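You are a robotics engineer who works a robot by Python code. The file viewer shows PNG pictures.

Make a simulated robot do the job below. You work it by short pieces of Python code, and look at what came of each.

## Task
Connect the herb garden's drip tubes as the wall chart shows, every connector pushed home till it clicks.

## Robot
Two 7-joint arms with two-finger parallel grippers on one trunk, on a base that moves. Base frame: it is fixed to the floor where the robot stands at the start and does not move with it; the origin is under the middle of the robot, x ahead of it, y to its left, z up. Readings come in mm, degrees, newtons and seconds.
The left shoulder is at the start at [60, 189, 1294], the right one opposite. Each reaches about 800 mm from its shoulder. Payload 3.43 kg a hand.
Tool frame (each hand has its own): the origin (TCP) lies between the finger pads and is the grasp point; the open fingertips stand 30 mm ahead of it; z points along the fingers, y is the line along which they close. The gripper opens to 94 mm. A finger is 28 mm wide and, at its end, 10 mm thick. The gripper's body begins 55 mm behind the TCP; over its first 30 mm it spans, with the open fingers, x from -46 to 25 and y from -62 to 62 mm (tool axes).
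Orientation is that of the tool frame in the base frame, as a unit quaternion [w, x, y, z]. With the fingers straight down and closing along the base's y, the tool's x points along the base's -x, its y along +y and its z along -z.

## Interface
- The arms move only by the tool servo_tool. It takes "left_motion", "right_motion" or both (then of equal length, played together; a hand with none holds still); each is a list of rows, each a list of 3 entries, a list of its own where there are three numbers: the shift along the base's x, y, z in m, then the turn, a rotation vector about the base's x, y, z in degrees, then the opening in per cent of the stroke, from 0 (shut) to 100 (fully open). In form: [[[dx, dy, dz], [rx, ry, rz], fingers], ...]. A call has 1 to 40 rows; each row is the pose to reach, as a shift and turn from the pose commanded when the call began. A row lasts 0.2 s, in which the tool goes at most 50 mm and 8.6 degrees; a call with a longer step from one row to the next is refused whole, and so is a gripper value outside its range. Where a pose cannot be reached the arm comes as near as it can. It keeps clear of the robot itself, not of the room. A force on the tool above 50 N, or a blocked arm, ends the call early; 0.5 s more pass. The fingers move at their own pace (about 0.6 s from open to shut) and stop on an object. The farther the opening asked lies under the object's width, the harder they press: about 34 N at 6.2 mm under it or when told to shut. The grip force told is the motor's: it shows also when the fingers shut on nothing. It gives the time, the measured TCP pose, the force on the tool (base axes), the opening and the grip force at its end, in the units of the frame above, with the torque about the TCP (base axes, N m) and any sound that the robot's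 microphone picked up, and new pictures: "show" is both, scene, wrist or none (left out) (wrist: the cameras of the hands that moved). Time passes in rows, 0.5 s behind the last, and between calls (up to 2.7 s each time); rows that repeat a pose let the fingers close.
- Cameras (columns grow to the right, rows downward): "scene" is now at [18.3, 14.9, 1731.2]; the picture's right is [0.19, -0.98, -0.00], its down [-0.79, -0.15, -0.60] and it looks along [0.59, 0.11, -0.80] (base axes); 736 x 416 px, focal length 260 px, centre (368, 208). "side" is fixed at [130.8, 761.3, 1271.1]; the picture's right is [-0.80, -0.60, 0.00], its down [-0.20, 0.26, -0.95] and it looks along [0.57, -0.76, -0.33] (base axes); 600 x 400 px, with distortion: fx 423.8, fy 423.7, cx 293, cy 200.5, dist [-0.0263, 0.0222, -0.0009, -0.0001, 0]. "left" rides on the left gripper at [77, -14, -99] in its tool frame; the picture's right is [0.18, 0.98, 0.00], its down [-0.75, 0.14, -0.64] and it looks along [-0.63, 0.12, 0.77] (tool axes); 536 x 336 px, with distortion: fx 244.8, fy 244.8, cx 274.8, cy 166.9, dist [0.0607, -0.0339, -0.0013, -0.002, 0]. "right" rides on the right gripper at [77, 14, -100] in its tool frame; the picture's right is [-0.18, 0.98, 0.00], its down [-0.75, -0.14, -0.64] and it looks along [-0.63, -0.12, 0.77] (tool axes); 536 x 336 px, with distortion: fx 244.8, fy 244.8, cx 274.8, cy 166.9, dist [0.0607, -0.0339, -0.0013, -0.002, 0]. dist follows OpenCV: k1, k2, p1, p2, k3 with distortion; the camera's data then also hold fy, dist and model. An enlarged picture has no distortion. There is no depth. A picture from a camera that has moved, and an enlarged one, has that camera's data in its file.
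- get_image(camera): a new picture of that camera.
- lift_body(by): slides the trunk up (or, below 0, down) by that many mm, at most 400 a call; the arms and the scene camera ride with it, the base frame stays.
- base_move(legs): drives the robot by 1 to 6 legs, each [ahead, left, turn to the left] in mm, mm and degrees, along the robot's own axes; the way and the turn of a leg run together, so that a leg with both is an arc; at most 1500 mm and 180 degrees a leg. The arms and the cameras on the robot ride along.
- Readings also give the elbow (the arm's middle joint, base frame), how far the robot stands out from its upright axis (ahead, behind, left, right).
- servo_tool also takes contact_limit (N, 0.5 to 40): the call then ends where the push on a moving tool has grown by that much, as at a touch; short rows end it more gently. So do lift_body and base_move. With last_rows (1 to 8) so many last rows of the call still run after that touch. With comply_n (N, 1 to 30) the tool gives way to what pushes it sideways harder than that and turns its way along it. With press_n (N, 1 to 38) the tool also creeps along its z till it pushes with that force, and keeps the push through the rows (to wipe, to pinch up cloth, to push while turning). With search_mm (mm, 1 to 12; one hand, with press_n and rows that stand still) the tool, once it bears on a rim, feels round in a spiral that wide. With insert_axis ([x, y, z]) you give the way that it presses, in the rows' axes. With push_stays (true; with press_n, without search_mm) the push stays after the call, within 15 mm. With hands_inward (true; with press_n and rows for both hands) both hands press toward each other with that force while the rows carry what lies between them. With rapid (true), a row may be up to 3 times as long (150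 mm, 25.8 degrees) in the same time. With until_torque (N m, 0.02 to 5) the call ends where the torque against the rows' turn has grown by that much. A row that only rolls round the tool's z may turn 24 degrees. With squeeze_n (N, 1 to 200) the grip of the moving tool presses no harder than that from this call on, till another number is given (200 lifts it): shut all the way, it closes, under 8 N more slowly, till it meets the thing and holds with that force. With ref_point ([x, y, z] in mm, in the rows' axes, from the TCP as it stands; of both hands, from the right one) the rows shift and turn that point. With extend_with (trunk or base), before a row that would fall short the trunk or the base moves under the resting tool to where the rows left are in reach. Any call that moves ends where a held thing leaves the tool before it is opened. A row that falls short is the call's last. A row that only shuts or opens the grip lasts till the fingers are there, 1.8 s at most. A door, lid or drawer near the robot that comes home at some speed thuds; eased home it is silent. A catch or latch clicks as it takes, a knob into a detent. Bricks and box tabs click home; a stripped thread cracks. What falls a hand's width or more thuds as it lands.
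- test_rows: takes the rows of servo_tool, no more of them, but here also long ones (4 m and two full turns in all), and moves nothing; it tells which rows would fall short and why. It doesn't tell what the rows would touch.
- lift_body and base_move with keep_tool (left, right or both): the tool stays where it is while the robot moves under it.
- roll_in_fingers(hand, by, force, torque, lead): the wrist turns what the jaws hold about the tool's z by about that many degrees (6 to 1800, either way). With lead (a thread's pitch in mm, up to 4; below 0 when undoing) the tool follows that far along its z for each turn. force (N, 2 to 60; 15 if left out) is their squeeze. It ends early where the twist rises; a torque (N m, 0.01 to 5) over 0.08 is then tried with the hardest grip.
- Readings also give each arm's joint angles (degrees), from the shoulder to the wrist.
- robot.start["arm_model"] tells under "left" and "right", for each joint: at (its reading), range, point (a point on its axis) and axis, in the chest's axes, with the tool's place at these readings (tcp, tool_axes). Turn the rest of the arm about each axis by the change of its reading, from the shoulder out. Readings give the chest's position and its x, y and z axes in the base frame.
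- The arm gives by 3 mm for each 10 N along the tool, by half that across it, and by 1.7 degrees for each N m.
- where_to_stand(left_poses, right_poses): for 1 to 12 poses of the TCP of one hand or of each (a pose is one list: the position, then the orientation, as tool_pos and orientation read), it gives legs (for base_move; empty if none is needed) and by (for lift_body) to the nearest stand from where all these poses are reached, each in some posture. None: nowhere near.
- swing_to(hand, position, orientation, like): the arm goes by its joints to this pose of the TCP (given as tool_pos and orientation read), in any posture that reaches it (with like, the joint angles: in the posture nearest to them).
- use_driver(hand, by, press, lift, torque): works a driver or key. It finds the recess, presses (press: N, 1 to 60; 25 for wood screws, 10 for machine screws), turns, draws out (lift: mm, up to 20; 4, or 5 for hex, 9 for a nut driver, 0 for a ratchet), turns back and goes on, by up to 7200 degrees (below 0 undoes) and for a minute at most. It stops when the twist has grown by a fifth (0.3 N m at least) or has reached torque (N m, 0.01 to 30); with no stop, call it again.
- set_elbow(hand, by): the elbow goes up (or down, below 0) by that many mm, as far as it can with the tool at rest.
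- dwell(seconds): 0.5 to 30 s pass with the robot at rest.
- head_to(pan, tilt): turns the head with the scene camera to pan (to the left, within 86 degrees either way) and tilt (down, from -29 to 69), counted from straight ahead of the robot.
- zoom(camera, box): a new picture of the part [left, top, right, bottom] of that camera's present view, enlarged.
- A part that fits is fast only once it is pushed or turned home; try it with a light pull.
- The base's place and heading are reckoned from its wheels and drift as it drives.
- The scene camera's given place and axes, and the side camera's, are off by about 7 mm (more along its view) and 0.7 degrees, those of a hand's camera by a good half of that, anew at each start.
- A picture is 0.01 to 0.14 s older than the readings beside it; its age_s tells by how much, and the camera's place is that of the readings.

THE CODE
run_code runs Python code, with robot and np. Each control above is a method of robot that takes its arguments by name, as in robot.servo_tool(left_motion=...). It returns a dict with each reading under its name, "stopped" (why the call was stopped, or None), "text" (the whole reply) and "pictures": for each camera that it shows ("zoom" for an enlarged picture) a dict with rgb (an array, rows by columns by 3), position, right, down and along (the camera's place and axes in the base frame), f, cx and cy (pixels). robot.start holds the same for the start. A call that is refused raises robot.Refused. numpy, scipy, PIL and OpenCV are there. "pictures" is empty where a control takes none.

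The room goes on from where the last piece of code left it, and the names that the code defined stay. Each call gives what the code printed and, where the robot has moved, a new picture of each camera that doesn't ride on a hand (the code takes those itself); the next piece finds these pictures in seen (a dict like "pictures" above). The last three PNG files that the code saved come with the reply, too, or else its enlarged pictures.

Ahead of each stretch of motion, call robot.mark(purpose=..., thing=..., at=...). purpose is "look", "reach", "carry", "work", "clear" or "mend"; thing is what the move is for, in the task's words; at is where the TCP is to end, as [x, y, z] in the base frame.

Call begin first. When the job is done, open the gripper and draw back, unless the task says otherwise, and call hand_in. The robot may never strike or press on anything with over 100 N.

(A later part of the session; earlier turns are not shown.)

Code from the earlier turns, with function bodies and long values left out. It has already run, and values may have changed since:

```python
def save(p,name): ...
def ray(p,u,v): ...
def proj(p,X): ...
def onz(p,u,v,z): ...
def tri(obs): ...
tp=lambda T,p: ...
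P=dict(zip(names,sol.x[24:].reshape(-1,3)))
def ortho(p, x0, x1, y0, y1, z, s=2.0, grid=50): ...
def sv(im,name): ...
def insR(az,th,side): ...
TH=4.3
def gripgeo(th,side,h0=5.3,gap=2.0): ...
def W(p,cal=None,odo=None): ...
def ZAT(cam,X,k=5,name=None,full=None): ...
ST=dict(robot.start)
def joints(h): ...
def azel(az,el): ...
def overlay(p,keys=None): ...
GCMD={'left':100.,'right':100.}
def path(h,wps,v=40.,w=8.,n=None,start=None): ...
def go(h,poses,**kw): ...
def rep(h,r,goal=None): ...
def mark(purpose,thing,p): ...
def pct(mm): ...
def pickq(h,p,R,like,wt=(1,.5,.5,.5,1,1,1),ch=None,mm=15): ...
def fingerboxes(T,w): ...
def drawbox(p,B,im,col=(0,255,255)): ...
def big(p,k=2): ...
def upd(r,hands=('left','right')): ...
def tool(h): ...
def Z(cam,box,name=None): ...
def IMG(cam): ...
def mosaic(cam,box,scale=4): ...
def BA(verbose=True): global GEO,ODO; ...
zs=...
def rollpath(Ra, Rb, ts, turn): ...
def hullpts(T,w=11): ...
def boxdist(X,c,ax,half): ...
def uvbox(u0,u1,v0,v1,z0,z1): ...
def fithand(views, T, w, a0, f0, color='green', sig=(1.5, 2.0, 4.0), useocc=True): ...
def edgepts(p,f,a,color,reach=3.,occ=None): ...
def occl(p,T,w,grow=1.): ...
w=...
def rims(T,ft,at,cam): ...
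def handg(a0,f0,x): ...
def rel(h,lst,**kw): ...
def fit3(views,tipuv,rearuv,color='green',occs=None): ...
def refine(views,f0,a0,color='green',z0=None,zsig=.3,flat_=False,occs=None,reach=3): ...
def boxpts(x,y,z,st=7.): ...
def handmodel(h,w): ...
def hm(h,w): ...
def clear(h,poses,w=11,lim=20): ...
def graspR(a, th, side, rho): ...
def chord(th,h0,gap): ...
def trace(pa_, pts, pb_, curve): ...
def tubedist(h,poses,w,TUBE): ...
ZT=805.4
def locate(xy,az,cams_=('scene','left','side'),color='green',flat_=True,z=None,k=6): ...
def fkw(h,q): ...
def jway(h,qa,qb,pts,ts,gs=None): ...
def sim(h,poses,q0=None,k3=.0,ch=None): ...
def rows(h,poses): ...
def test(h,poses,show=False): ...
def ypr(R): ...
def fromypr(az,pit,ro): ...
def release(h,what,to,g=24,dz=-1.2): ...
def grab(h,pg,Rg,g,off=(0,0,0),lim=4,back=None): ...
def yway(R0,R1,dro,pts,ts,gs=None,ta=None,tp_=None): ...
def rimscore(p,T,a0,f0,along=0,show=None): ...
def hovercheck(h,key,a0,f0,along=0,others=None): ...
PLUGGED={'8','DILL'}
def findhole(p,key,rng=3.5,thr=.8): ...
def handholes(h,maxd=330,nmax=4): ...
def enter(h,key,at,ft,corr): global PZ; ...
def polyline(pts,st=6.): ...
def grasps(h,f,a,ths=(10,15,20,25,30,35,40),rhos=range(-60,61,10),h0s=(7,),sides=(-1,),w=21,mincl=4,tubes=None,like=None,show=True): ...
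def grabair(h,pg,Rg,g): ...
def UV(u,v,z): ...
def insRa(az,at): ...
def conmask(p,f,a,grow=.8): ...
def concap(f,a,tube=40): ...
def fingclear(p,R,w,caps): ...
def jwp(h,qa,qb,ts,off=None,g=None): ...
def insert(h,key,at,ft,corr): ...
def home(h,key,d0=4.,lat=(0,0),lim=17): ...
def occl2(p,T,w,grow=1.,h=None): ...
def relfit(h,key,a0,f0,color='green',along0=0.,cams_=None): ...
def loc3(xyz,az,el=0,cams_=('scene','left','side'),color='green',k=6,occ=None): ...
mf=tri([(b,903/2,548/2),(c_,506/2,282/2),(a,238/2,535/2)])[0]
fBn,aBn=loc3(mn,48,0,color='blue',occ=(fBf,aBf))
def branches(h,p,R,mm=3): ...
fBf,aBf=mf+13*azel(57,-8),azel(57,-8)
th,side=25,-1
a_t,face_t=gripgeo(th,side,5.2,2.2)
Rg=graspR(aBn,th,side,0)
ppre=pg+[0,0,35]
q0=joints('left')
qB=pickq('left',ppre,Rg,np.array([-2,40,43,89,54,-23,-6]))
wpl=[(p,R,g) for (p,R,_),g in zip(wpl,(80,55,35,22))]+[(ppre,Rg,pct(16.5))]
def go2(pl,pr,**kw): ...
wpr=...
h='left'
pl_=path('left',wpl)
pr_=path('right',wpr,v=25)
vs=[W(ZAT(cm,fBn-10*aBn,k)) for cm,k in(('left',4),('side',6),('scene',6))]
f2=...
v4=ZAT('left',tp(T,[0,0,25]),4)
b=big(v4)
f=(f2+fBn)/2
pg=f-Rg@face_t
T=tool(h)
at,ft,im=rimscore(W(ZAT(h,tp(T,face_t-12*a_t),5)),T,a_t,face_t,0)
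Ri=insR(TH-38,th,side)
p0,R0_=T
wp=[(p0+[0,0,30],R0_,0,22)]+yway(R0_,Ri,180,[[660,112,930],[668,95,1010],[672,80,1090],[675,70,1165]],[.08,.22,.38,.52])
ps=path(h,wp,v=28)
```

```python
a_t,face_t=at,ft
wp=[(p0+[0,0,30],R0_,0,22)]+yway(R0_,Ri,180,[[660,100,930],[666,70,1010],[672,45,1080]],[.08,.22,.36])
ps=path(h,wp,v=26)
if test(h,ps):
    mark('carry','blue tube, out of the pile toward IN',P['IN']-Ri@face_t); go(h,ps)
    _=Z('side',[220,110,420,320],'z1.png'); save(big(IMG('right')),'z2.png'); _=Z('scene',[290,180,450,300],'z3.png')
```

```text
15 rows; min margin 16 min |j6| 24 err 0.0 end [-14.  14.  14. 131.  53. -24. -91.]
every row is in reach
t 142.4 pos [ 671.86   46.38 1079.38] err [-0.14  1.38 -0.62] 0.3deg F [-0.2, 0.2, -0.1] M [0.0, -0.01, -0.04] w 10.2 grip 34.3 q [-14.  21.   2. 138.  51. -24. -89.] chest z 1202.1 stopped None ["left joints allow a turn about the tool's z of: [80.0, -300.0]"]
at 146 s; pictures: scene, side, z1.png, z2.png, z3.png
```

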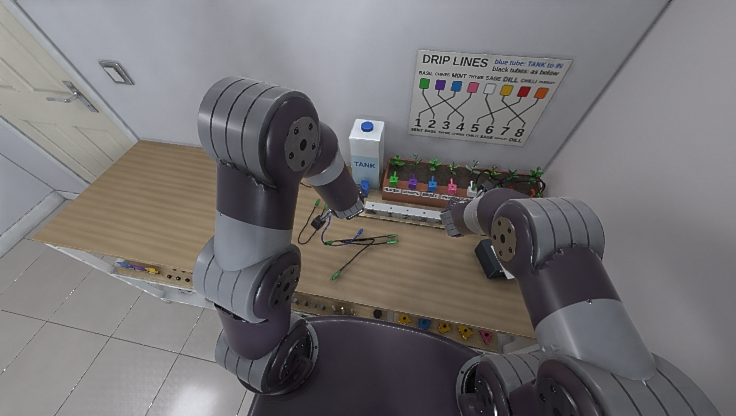

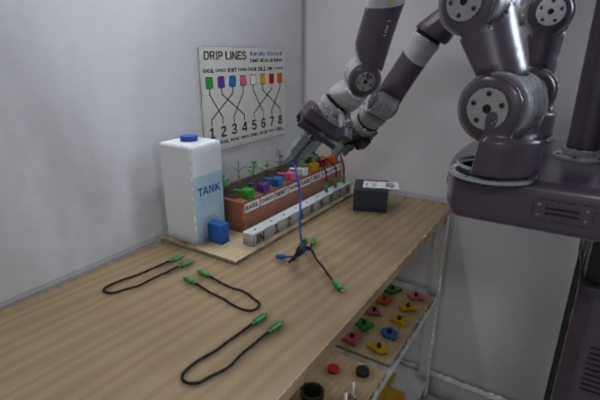

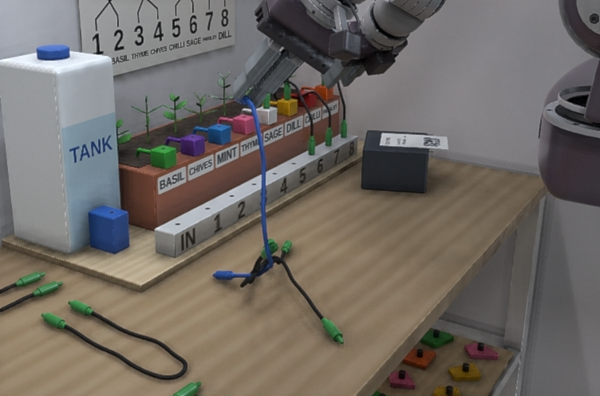

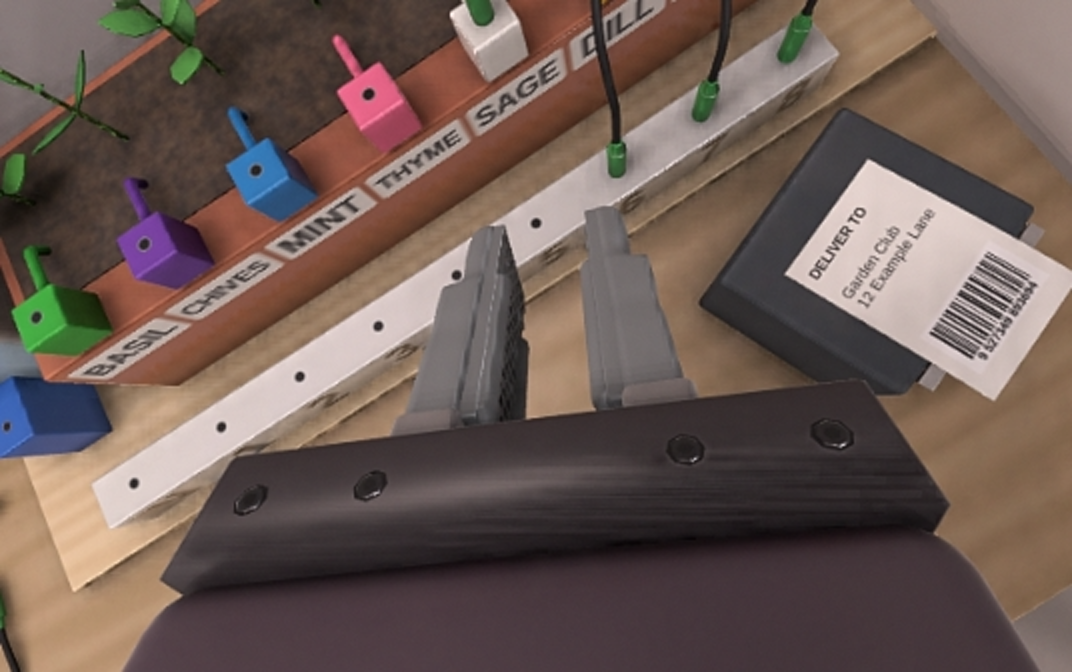

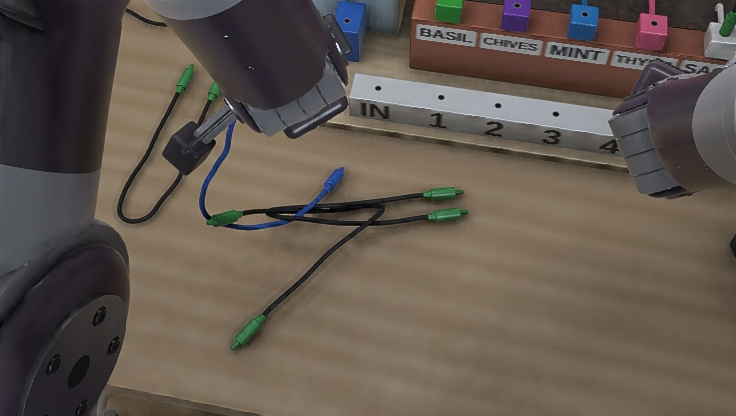

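```python
import inspect
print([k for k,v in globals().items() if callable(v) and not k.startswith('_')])
print(tool('left'), joints('left'))
a=Z('scene',[200,120,520,340],'a.png')
b=Z('side',[150,80,500,330],'b.png')
```

```text
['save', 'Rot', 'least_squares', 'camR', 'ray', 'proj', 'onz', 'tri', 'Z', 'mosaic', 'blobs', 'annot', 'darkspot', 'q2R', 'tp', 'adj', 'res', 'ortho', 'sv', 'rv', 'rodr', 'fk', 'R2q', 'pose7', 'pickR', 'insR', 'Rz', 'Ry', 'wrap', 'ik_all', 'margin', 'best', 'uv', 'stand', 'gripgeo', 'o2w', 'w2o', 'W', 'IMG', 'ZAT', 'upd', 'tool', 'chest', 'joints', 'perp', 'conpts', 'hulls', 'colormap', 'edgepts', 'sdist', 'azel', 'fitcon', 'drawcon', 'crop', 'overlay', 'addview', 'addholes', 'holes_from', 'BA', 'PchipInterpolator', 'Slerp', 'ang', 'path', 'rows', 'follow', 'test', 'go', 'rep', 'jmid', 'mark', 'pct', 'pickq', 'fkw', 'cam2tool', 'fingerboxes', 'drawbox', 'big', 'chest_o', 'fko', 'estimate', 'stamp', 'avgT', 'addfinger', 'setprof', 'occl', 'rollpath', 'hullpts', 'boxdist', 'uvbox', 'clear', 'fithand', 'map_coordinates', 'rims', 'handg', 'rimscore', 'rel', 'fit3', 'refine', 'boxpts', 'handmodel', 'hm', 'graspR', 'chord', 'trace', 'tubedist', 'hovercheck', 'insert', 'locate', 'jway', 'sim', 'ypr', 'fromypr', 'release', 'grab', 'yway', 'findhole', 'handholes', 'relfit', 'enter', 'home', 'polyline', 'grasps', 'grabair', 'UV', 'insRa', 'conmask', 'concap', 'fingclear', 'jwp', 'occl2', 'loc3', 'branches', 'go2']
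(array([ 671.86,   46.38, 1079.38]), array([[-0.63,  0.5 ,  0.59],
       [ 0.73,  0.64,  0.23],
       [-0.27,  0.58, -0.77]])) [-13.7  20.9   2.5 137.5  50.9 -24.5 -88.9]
at 148 s; pictures: a.png, b.png
```

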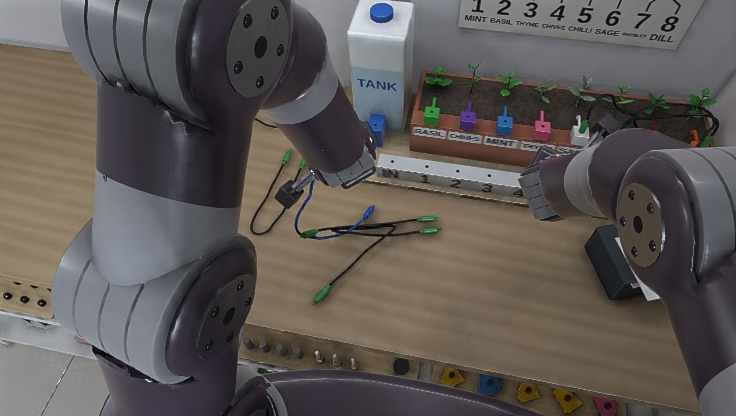

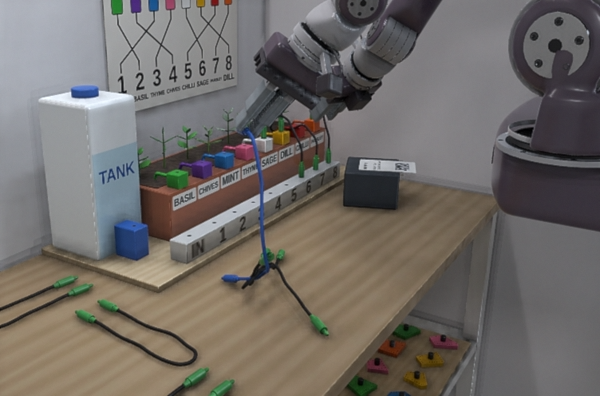

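```python
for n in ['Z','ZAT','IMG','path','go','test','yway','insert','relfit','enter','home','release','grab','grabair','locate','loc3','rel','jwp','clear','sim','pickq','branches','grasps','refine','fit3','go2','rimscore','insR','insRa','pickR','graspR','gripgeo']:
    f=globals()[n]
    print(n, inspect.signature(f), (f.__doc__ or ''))
z1=robot.zoom(camera='scene',box=[280,170,460,320]); save(z1['pictures']['zoom']['rgb'],'z1.png') if False else None
z2=robot.zoom(camera='side',box=[200,200,360,350])
```

```text
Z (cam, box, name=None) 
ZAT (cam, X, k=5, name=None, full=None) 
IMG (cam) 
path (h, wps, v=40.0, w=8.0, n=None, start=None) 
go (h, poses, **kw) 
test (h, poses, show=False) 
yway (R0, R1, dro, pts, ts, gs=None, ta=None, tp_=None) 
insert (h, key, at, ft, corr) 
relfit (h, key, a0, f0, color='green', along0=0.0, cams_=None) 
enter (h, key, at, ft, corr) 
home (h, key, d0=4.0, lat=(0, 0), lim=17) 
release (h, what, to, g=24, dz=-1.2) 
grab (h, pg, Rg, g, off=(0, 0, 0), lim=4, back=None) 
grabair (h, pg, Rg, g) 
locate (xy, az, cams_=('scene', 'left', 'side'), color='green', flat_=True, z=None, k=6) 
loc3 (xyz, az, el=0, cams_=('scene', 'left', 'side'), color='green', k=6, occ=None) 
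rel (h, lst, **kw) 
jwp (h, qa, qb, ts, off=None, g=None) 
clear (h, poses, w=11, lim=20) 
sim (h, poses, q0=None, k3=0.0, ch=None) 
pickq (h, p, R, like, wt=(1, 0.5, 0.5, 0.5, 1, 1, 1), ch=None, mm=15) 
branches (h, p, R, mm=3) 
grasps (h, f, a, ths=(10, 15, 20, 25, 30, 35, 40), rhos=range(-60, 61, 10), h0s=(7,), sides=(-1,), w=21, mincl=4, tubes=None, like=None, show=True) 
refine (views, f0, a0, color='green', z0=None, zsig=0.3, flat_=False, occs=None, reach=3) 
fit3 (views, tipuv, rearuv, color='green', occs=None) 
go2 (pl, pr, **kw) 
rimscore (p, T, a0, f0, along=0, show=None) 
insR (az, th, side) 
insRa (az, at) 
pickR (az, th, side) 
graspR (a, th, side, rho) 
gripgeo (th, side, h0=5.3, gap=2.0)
at 148 s; pictures: 710_zoom.png, 711_zoom.png
```

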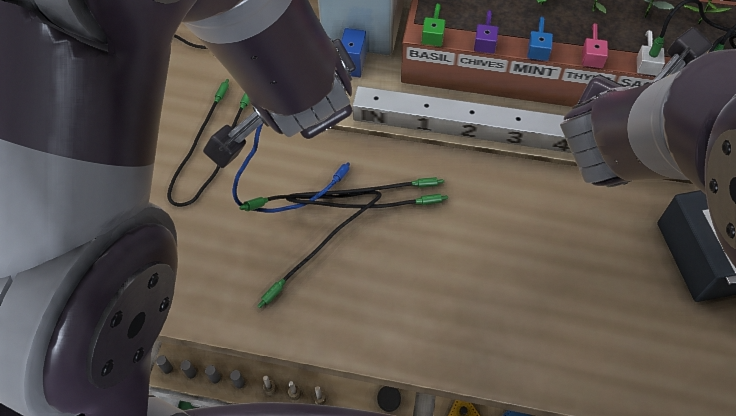

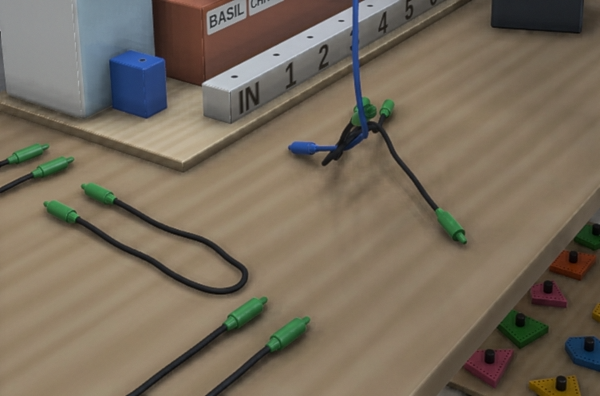

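```python
z1=robot.zoom(camera='scene',box=[325,205,415,265])
z2=robot.zoom(camera='side',box=[270,220,340,290])
z3=robot.get_image(camera='left')
save(z3['pictures']['left']['rgb'],'l.png') if False else None
```

```text
at 148 s; pictures: 712_zoom.png, 713_zoom.png
```

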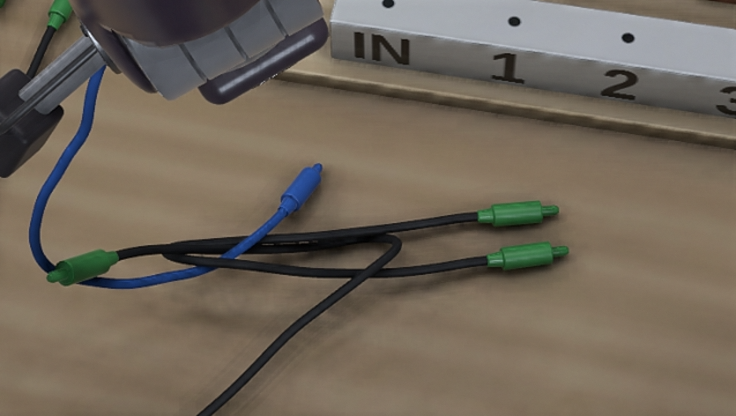

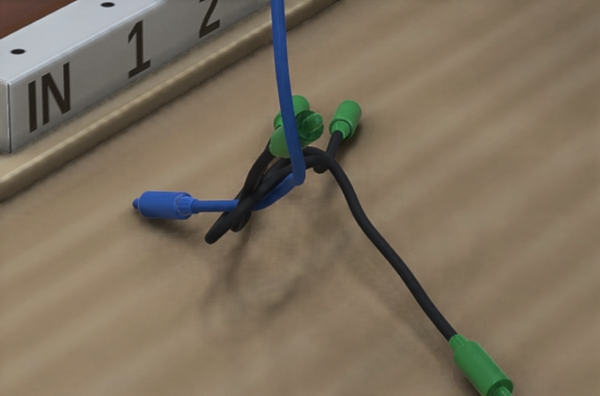

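```python
p0,Rc=tool('left')
print(ypr(R0_),ypr(Ri),ypr(Rc))
vs=[W(IMG('scene')),W(IMG('side'))]
zs=W(z1['pictures']['zoom']); zd=W(z2['pictures']['zoom'])
for nm,(u1,u2) in dict(bluetip=((320,166),(134,204)),bluerear=((283,211),(192,206)),Nbend=((163,256),(208,240)),Mend=((50,276),(312,128))).items():
    print(nm,tri([zs,zd],[u1,u2]))
import dis
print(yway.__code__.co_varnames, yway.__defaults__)
```

```text
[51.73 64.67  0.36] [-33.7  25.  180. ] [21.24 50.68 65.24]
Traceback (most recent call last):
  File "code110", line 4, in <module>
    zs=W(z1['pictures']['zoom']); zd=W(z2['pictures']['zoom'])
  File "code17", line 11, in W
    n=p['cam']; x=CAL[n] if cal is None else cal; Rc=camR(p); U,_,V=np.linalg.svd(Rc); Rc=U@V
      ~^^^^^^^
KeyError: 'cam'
at 148 s; pictures: none, as the robot has not moved
```

```python
zs=W(Z('scene',[325,205,415,265])); zd=W(Z('side',[270,220,340,290]))
for nm,(u1,u2) in dict(bluetip=((320,166),(134,204)),bluerear=((283,211),(192,206)),Nbend=((163,256),(208,240)),Mend=((50,276),(312,128))).items():
    print(nm,tri([zs,zd],[u1,u2]))
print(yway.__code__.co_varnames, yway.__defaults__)
w=yway(R0_,Ri,180,[np.array([680,45,1120.]),np.array([685,45,1165.])],[0.44,0.52])
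for x in w: print(x[0],ypr(x[1]),x[2:])
```

```text
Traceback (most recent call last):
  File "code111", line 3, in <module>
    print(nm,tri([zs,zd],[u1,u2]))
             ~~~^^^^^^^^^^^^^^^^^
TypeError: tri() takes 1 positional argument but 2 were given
at 148 s; pictures: 717_zoom.png, 718_zoom.png
```

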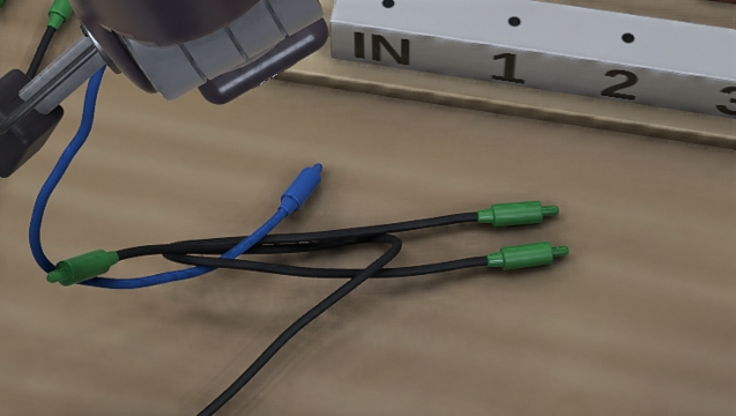

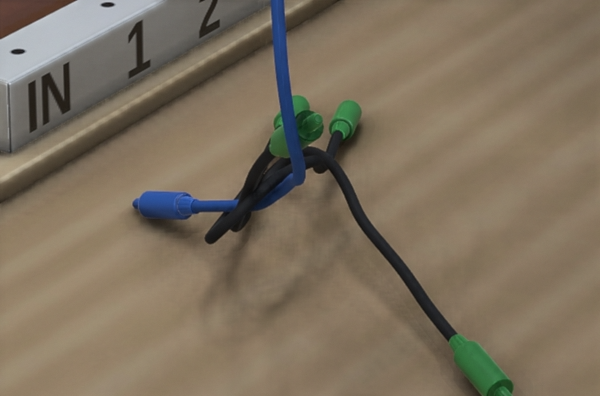

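```python
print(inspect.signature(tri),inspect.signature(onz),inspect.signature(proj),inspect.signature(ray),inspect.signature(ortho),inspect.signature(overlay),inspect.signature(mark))
for nm,(u1,u2) in dict(bluetip=((320,166),(134,204)),bluerear=((283,211),(192,206)),Nbend=((163,256),(208,240)),Mend=((50,276),(312,128))).items():
    try: print(nm,tri([(zs,u1),(zd,u2)]))
    except Exception as e:
        print(nm,tri([(zs,*u1),(zd,*u2)]))
w=yway(R0_,Ri,180,[np.array([680,45,1120.]),np.array([685,45,1165.])],[0.44,0.52])
for x in w: print(x[0],ypr(x[1]),x[2:])
```

```text
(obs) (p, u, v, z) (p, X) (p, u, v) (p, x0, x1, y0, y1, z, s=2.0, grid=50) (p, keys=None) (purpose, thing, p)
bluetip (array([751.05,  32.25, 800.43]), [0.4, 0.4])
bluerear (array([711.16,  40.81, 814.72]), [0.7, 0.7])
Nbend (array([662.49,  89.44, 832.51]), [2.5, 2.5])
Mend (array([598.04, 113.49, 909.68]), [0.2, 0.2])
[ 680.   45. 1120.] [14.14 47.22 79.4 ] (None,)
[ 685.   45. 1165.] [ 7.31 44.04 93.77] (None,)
at 148 s; pictures: none, as the robot has not moved
```

```python
w=yway(R0_,Ri,180,[np.array([678,46,1125.]),np.array([683,46,1170.])],[0.44,0.52])
ps=path('left',w,v=14)
print(len(ps)); print(test('left',ps))
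mark('carry','blue tube',w[-1][0])
r=go('left',ps)
print(tool('left')[0],joints('left'))
z1=Z('scene',[280,170,460,320]); z2=Z('side',[200,150,380,350])
```

```text
8
8 rows; min margin 11 min |j6| 12 err 0.1 end [  -8.    3.    8.  134.   39.  -12. -124.]
every row is in reach
True
t 149.8 pos [ 683.59   45.47 1171.18] err [ 0.59 -0.53  1.18] 0.3deg F [-0.7, 0.5, -0.5] M [-0.03, -0.01, 0.02] w 10.2 grip 34.4 q [  -8.    9.   -5.  140.   40.  -12. -125.] chest z 1198.3 stopped None ["left joints allow a turn about the tool's z of: [50.0, -340.0]", 'heard: thud']
[ 683.59   45.47 1171.18] [  -8.1    9.    -5.3  140.4   39.8  -12.2 -125.3]
at 152 s; pictures: scene, side, 723_zoom.png, 724_zoom.png
```

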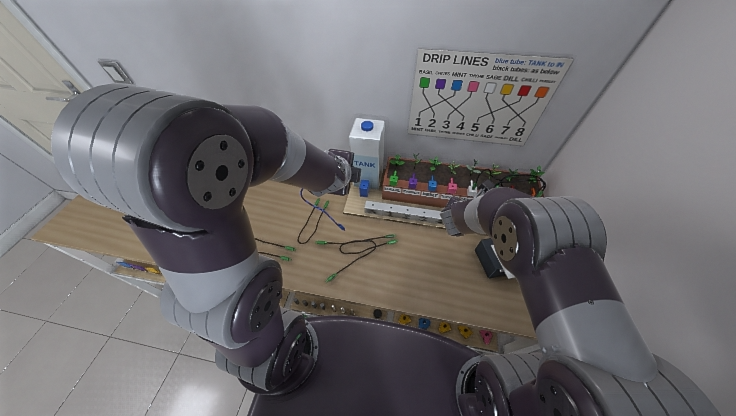

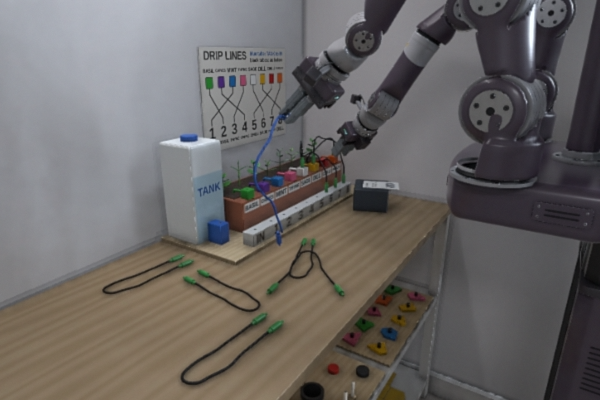

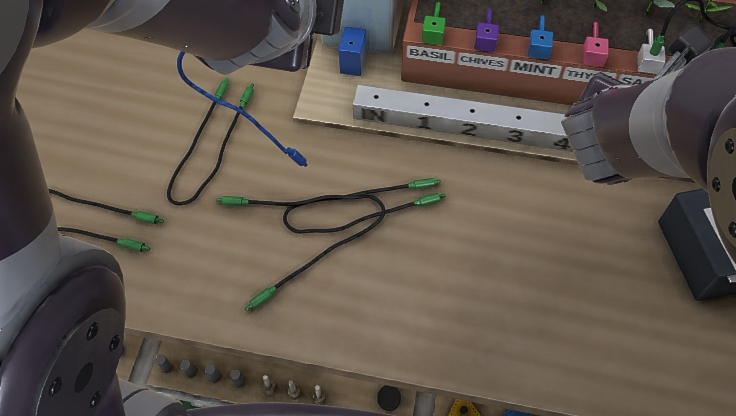

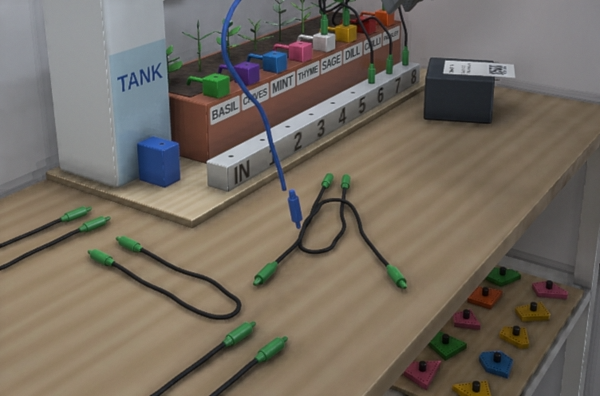

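```python
zs=W(z1); zd=W(z2)
print('tip',tri([(zs,307,165),(zd,298,228)]),'rear',tri([(zs,285,149),(zd,289,188)]))
print(a_t,face_t,th,side)
for az in (TH-25,TH-30,TH-35,TH-38,TH-45):
    Ri=insR(az,25,-1); ph=P['IN']+[0,0,21]-Ri@face_t
    print(az,ph,branches('left',ph,Ri))
print(P['IN'],P['TANK'])
```

```text
tip (array([697.97,  72.17, 821.34]), [19.9, 19.9]) rear (array([687.71,  92.76, 879.43]), [13.2, 13.2])
[-0.9   0.    0.43] [-12.63   0.    38.13] 25 -1
-20.7 [806.93  25.82 895.62] [[3, 38, 84, 34, -38, -45, -164], [3, 38, 84, 34, 142, 45, 16]]
-25.7 [807.93  28.16 895.62] [[6, 41, 79, 36, -47, -47, -161], [6, 45, 65, 52, 137, 51, 13]]
-30.7 [809.14  30.41 895.62] [[8, 46, 66, 47, -53, -51, -162], [8, 46, 66, 47, 127, 51, 18]]
-33.7 [809.95  31.7  895.62] [[9, 48, 61, 49, -58, -52, -160], [9, 46, 69, 41, 120, 51, 23]]
-40.7 [812.11  34.55 895.62] [[12, 55, 48, 55, -68, -55, -159], [12, 48, 76, 22, 104, 51, 36]]
[834.26  15.49 847.06] [905.7   70.66 864.82]
at 152 s; pictures: none, as the robot has not moved
```

```python
z1=Z('scene',[280,170,400,280]); z2=Z('side',[220,100,340,270])
```

```text
at 155 s; pictures: 726_zoom.png, 727_zoom.png
```

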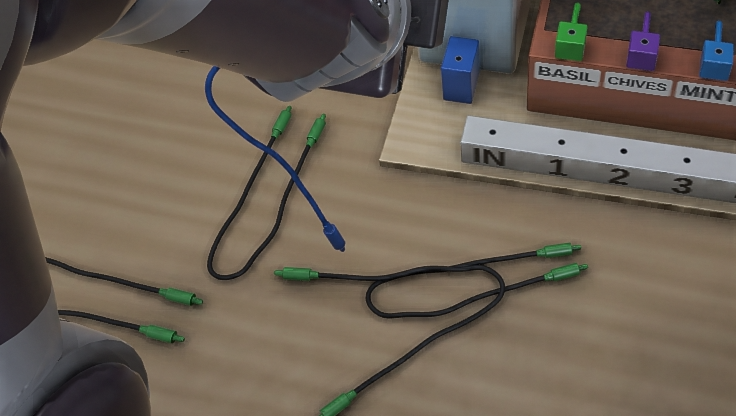

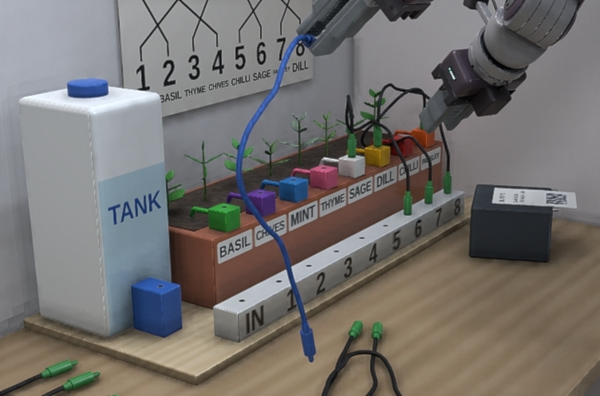

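```python
zs=W(z1); zd=W(z2)
print('tip',tri([(zs,343,252),(zd,311,361)]))
Ri=insR(TH-38,25,-1); ph=P['IN']+[0,0,21]-Ri@face_t
pts=[np.array([715,42,1150.]),np.array([752,38,1095.]),np.array([785,34,1020.]),ph+[-6,0,55],ph]
w=yway(R0_,Ri,180,pts,[0.66,0.82,0.96,1,1])
ps=path('left',w,v=28)
print(len(ps)); print(test('left',ps,True)); print(clear('left',ps))
```

```text
tip (array([658.4 , 110.3 , 861.02]), [1.1, 1.1])
20
20 rows; min margin 5 min |j6| 12 err 0.1 end [   9.   55.   45.   65.  -54.  -55. -166.]
[  -7.    6.    2.  137.   31.  -13. -120.]
[  -5.    4.   12.  131.    5.  -16. -111.]
[  -2.    5.   17.  127.  -14.  -21. -109.]
[   0.    7.   23.  123.  -24.  -29. -116.]
[   3.   11.   29.  117.  -33.  -36. -126.]
[   6.   17.   33.  110.  -40.  -42. -137.]
[   8.   24.   37.  101.  -46.  -48. -149.]
[   9.   33.   40.   91.  -52.  -52. -159.]
[   9.   44.   42.   79.  -54.  -55. -165.]
[   9.   53.   44.   68.  -54.  -55. -166.]
every row is in reach
True
{}
at 155 s; pictures: scene, side
```

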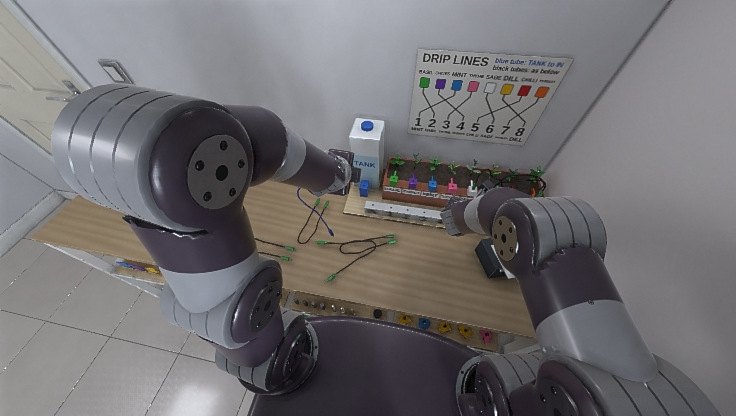

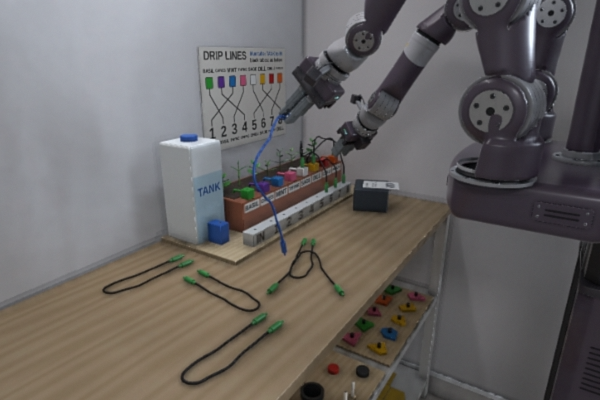

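```python
Ri=insR(TH-43,25,-1); ph=P['IN']+[0,0,21]-Ri@face_t
pts=[np.array([712,42,1150.]),np.array([745,40,1095.]),np.array([778,38,1020.])]
w=yway(R0_,Ri,180,pts,[0.67,0.85,1.0])
ps=path('left',w,v=26)
ps2=ps+path('left',[(ph+[-5,0,40],Ri,None),(ph,Ri,None)],v=26,start=ps[-1]) if False else ps
print(len(ps)); ok=test('left',ps)
if ok:
    mark('carry','blue tube',ph)
    r=go('left',ps)
z1=Z('scene',[280,150,440,300]); z2=Z('side',[180,120,360,320])
```

```text
17
17 rows; min margin 10 min |j6| 12 err 0.1 end [  13.   33.   40.   88.  -66.  -56. -161.]
every row is in reach
t 158.7 pos [ 775.99   38.16 1019.18] err [-2.01  0.16 -0.82] 0.1deg F [-0.2, -0.3, -0.2] M [-0.04, 0.0, 0.0] w 10.2 grip 33.3 q [  13.   46.   13.  107.  -63.  -58. -167.] chest z 1198.0 stopped None ["left joints allow a turn about the tool's z of: [10.0, -340.0]"]
at 161 s; pictures: scene, side, 734_zoom.png, 735_zoom.png
```

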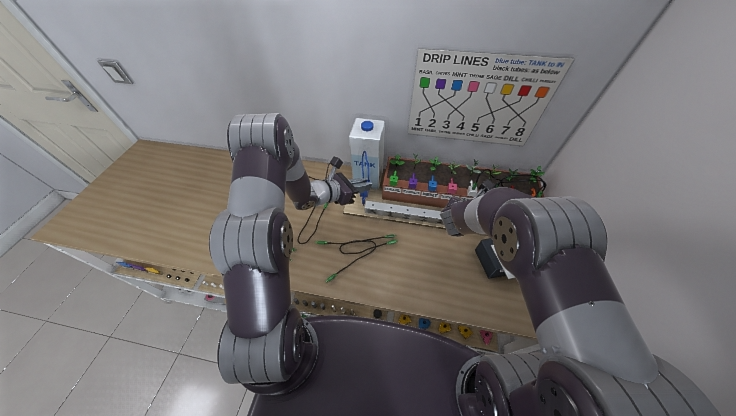

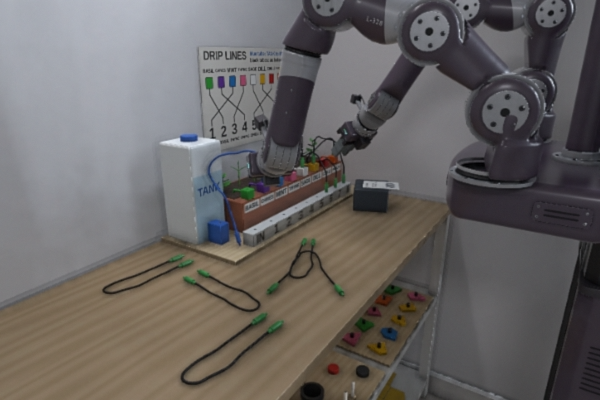

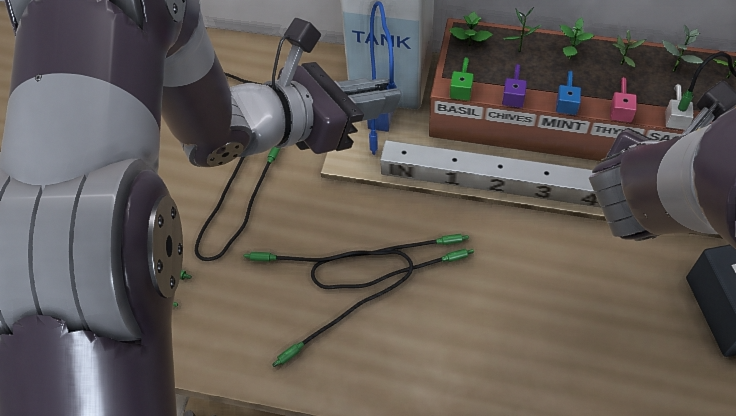

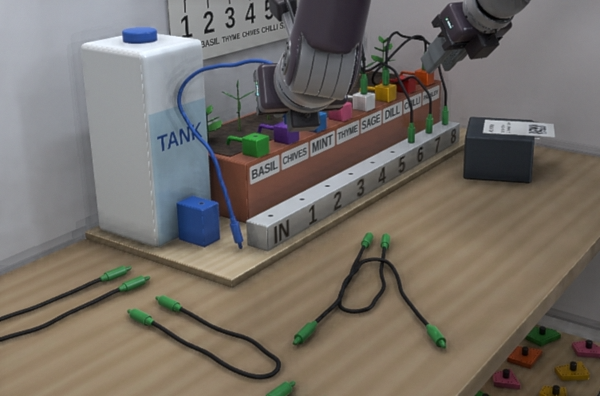

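```python
z1=Z('scene',[340,145,395,215]); z2=Z('side',[195,140,275,255]); z3=IMG('left'); sv(big(z3['rgb'],2),'l.png') if False else None
zs=W(z1); zd=W(z2)
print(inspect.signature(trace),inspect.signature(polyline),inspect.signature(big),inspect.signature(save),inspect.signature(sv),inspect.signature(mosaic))
```

```text
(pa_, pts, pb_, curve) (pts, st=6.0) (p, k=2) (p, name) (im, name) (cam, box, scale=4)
at 165 s; pictures: 737_zoom.png, 738_zoom.png
```

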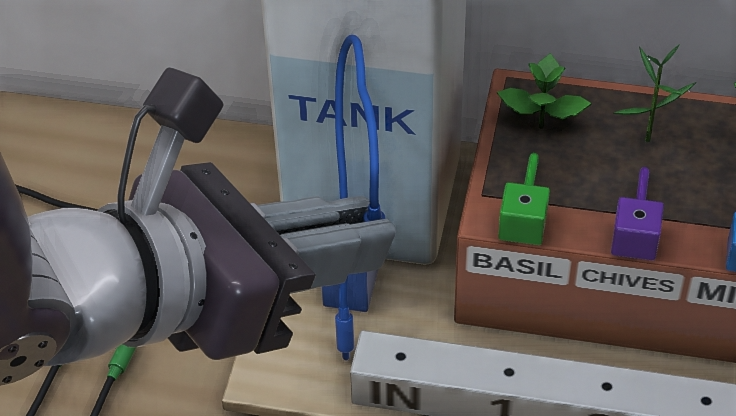

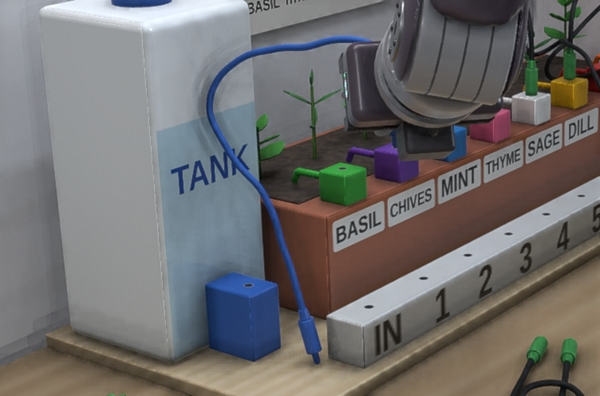

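```python
for nm,u1,u2 in [('tip',(346,360),(317,364)),('rear',(344,310),(304,308)),('bend',(350,37),(225,68)),('mid',(342,160),(235,160)),('manif corner',(360,332),(328,316))]:
    print(nm,tri([(zs,*u1),(zd,*u2)]))
T=tool('left'); print('held face',tp(T,face_t))
print('tank base corner',onz(zd,170,365,808),onz(zd,50,330,808),'tank block',onz(zd,252,360,808),onz(zd,280,347,808),onz(zd,208,345,808))
print('board',tri([(zs,222,408),(W(Z('side',[180,120,360,320])),232,280)]))
```

```text
tip (array([849.61,  57.13, 809.9 ]), [0.5, 0.5])
rear (array([857.64,  59.5 , 853.74]), [1.0, 1.0])
bend (array([ 919.51,   67.66, 1029.13]), [0.3, 0.3])
mid (array([900.95,  71.67, 957.55]), [9.3, 9.3])
manif corner (array([847.49,  45.93, 845.96]), [0.1, 0.1])
held face [798.79  19.89 991.61]
tank base corner [939.99 122.49 808.  ] [1066.64  137.13  808.  ] tank block [897.53  78.77 808.  ] [897.85  49.02 808.  ] [944.94  80.35 808.  ]
board (array([794.56, 126.74, 808.2 ]), [2.4, 2.4])
at 168 s; pictures: 740_zoom.png
```

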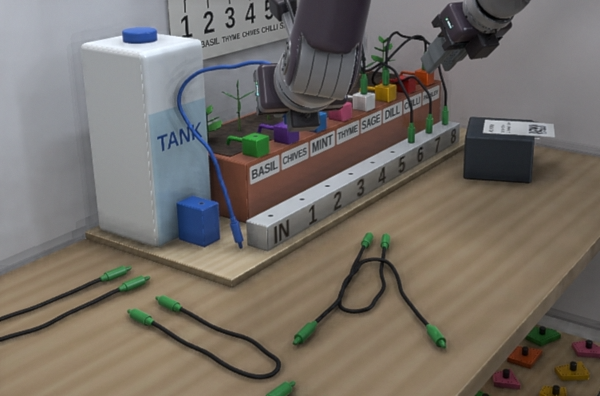

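```python
Ri=insR(TH-43,25,-1); ph=P['IN']+[0,0,21]-Ri@face_t
w=[(np.array([774,66,1022.]),Ri,None),(np.array([778,78,1003.]),Ri,None),(np.array([790,66,960.]),Ri,None),(ph+[-4,4,22],Ri,None),(ph,Ri,None)]
ps=path('left',w,v=18)
print(len(ps),ph); ok=test('left',ps); print(clear('left',ps))
if ok:
    mark('carry','blue tube',ph)
    r=go('left',ps)
    at,ft,corr=relfit('left','IN',a_t,face_t,color='blue')
    print(at,ft,corr)
    z2=Z('side',[195,140,295,265])
```

```text
11 [811.46  33.76 895.62]
11 rows; min margin 6 min |j6| 55 err 0.0 end [  11.   58.   39.   66.  -62.  -56. -163.]
every row is in reach
{}
t 174.3 pos [812.49  33.46 895.82] err [ 1.03 -0.3   0.2 ] 0.1deg F [-0.7, -0.3, 0.6] M [0.01, -0.01, -0.02] w 10.2 grip 33.9 q [  11.   69.   14.   85.  -59.  -58. -169.] chest z 1198.0 stopped None ["left joints allow a turn about the tool's z of: [0.0, -340.0]"]
rim fit [[196.1, 0.4, -2.5], [195.6, 0.3, -3.0], [194.2, 0.6, -1.5]]
holes [('TANK', [-0.4, -0.8]), ('1', [0.0, -0.6]), ('2', [0.1, -0.6]), ('3', [0.0, -0.6])] views [('side', True, 0), ('scene', True, 0), ('right', True, 35)]
tool corr [-0.11 -0.07 -0.77] [-0.06  0.   -0.03] along 0.6 | tip-hole [ 0.43 -0.11  9.61] axis [-0.03  0.02 -1.  ]
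[-0.92  0.    0.39] [-13.27   0.    38.23] [-0.13 -0.12 -0.75]
at 174 s; pictures: scene, side, z1.png
```

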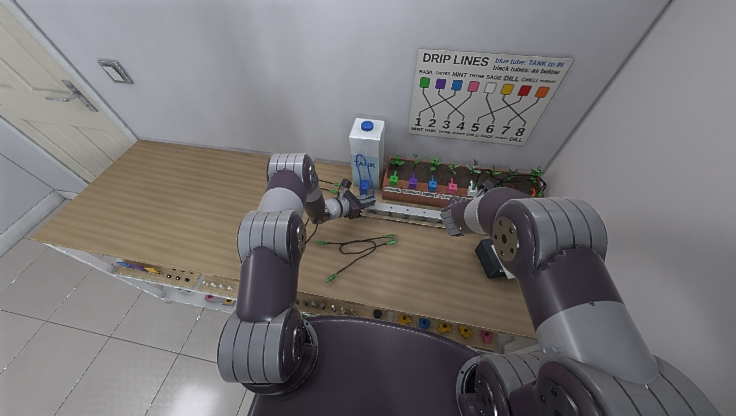

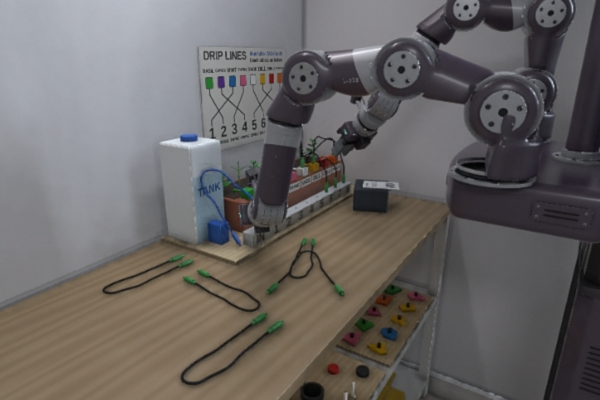

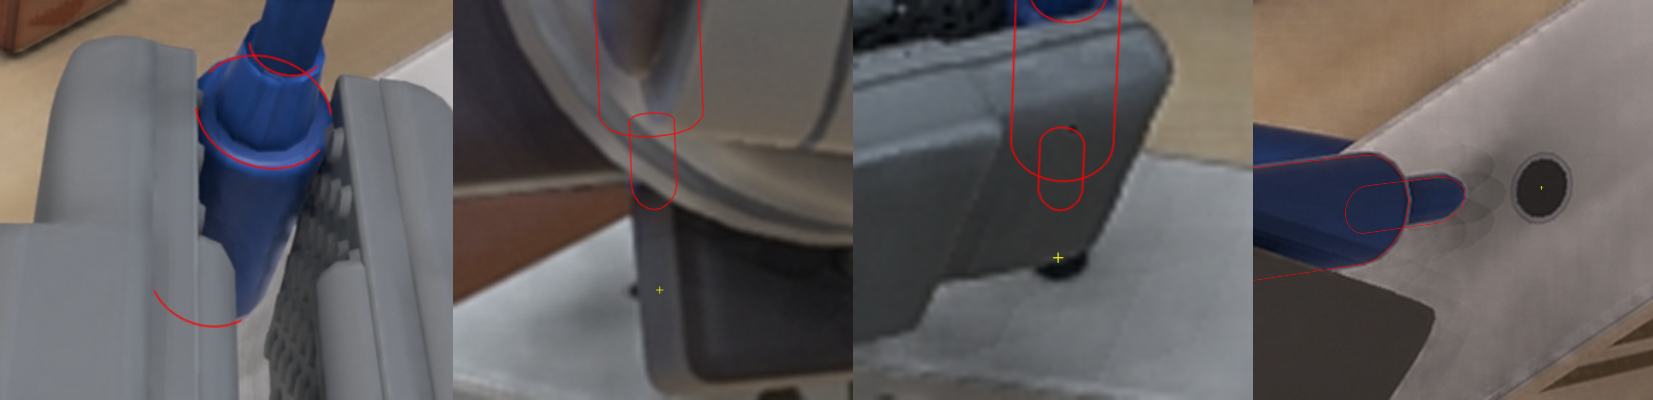

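```python
mark('work','blue tube into port IN',tool('left')[0]-[0,0,21])
ok=insert('left','IN',at,ft,corr)
print(ok,PLUGGED)
z2=Z('side',[195,160,275,260]); z1=Z('scene',[340,150,400,215])
```

```text
t 175.9 pos [811.1   33.54 882.53] err [ 0.13 -0.87  1.37] 0.3deg F [-0.1, -0.3, 2.7] M [-0.08, -0.03, -0.02] w 10.2 grip 33.9 q [  12.   72.   15.   82.  -59.  -61. -170.] chest z 1198.0 stopped None ["left joints allow a turn about the tool's z of: [0.0, -340.0]"]
depth 2.6
t 178.4 pos [811.89  34.24 873.19]  F [-3.0, -1.0, 15.8] M [-0.34, -0.33, -0.09] w 10.2 grip 34.4 q [  12.   75.   14.   80.  -59.  -62. -170.] chest z 1198.6 stopped None ["left joints allow a turn about the tool's z of: [0.0, -340.0]", 'heard: snap']
depth 12.0
t 179.3 pos [811.93  33.58 875.02]  F [0.7, -2.5, -5.8] M [0.03, 0.11, -0.01] w 10.2 grip 33.8 q [  12.   73.   15.   81.  -59.  -61. -170.] chest z 1197.9 stopped None ["left joints allow a turn about the tool's z of: [0.0, -340.0]"]
pull: moved 1.8 mean F [1.14, -2.12, -4.88]
True {'PARSLEY', 'DILL', 'SAGE', '6', '7', '8', 'IN'}
at 179 s; pictures: scene, side, z1.png
```

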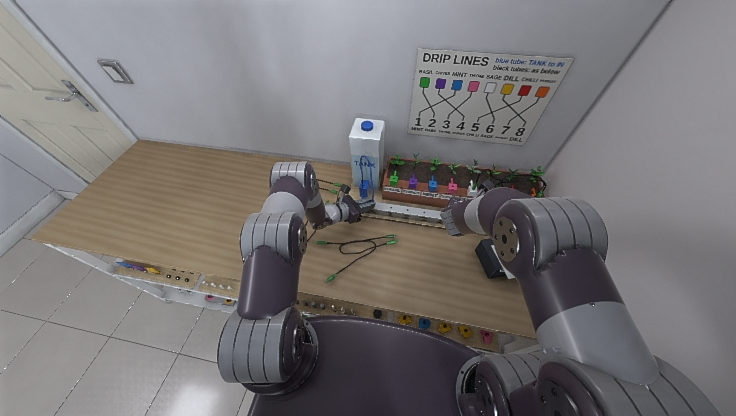

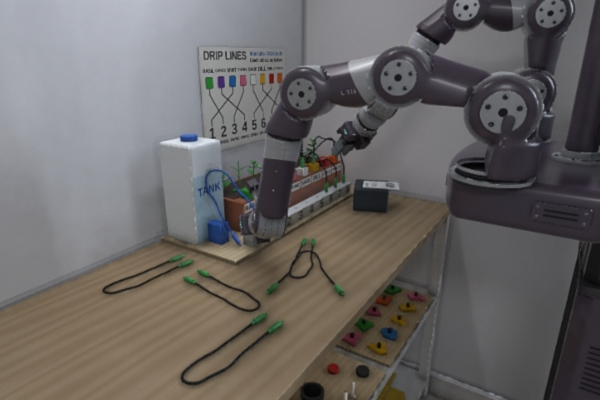

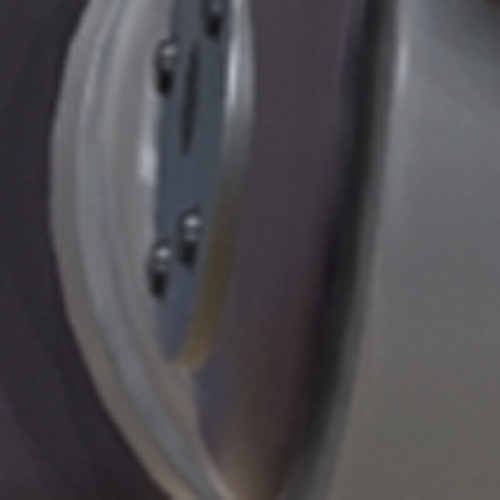

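```python
X=np.array([835,80,825.])
v1=ZAT('side',X,6); v2=ZAT('left',X,3); v3=ZAT('right',X,5)
```

```text
at 179 s; pictures: 776_zoom.png, 778_zoom.png, 780_zoom.png
```

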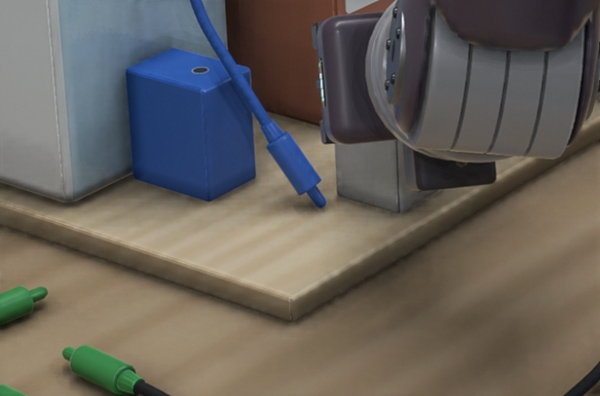

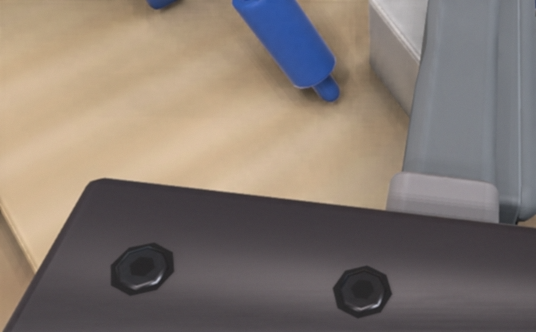

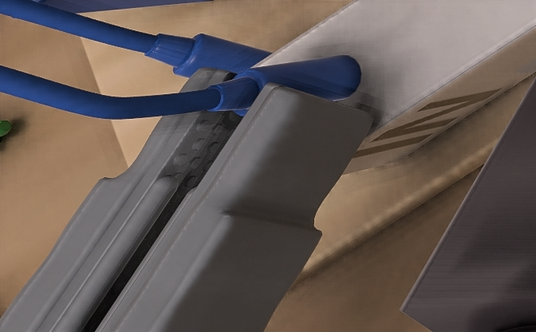

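```python
X=np.array([858,60,830.])
v1=W(ZAT('side',X,8)); v2=W(ZAT('left',X,3)); 
tip=tri([(W(ZAT('side',np.array([835,80,825.]),6)),324,207),(W(ZAT('left',np.array([835,80,825.]),3)),333,100)])
print(tip)
f,a=loc3([856,58,818],180,-55,('left','side'),'blue')[:2]
print(f,a,azel(a))
```

```text
(array([846.77,  57.36, 810.41]), [0.5, 0.5])
face [851.68  59.7  821.87] axis [-0.55 -0.19 -0.81] az -160.9 el -54.4 shifts [[-0.1, 0.1], [0.3, -1.6]] n [120, 120] err 0.05
Traceback (most recent call last):
  File "code123", line 6, in <module>
    print(f,a,azel(a))
              ~~~~^^^
TypeError: azel() missing 1 required positional argument: 'el'
at 179 s; pictures: fit.png
```

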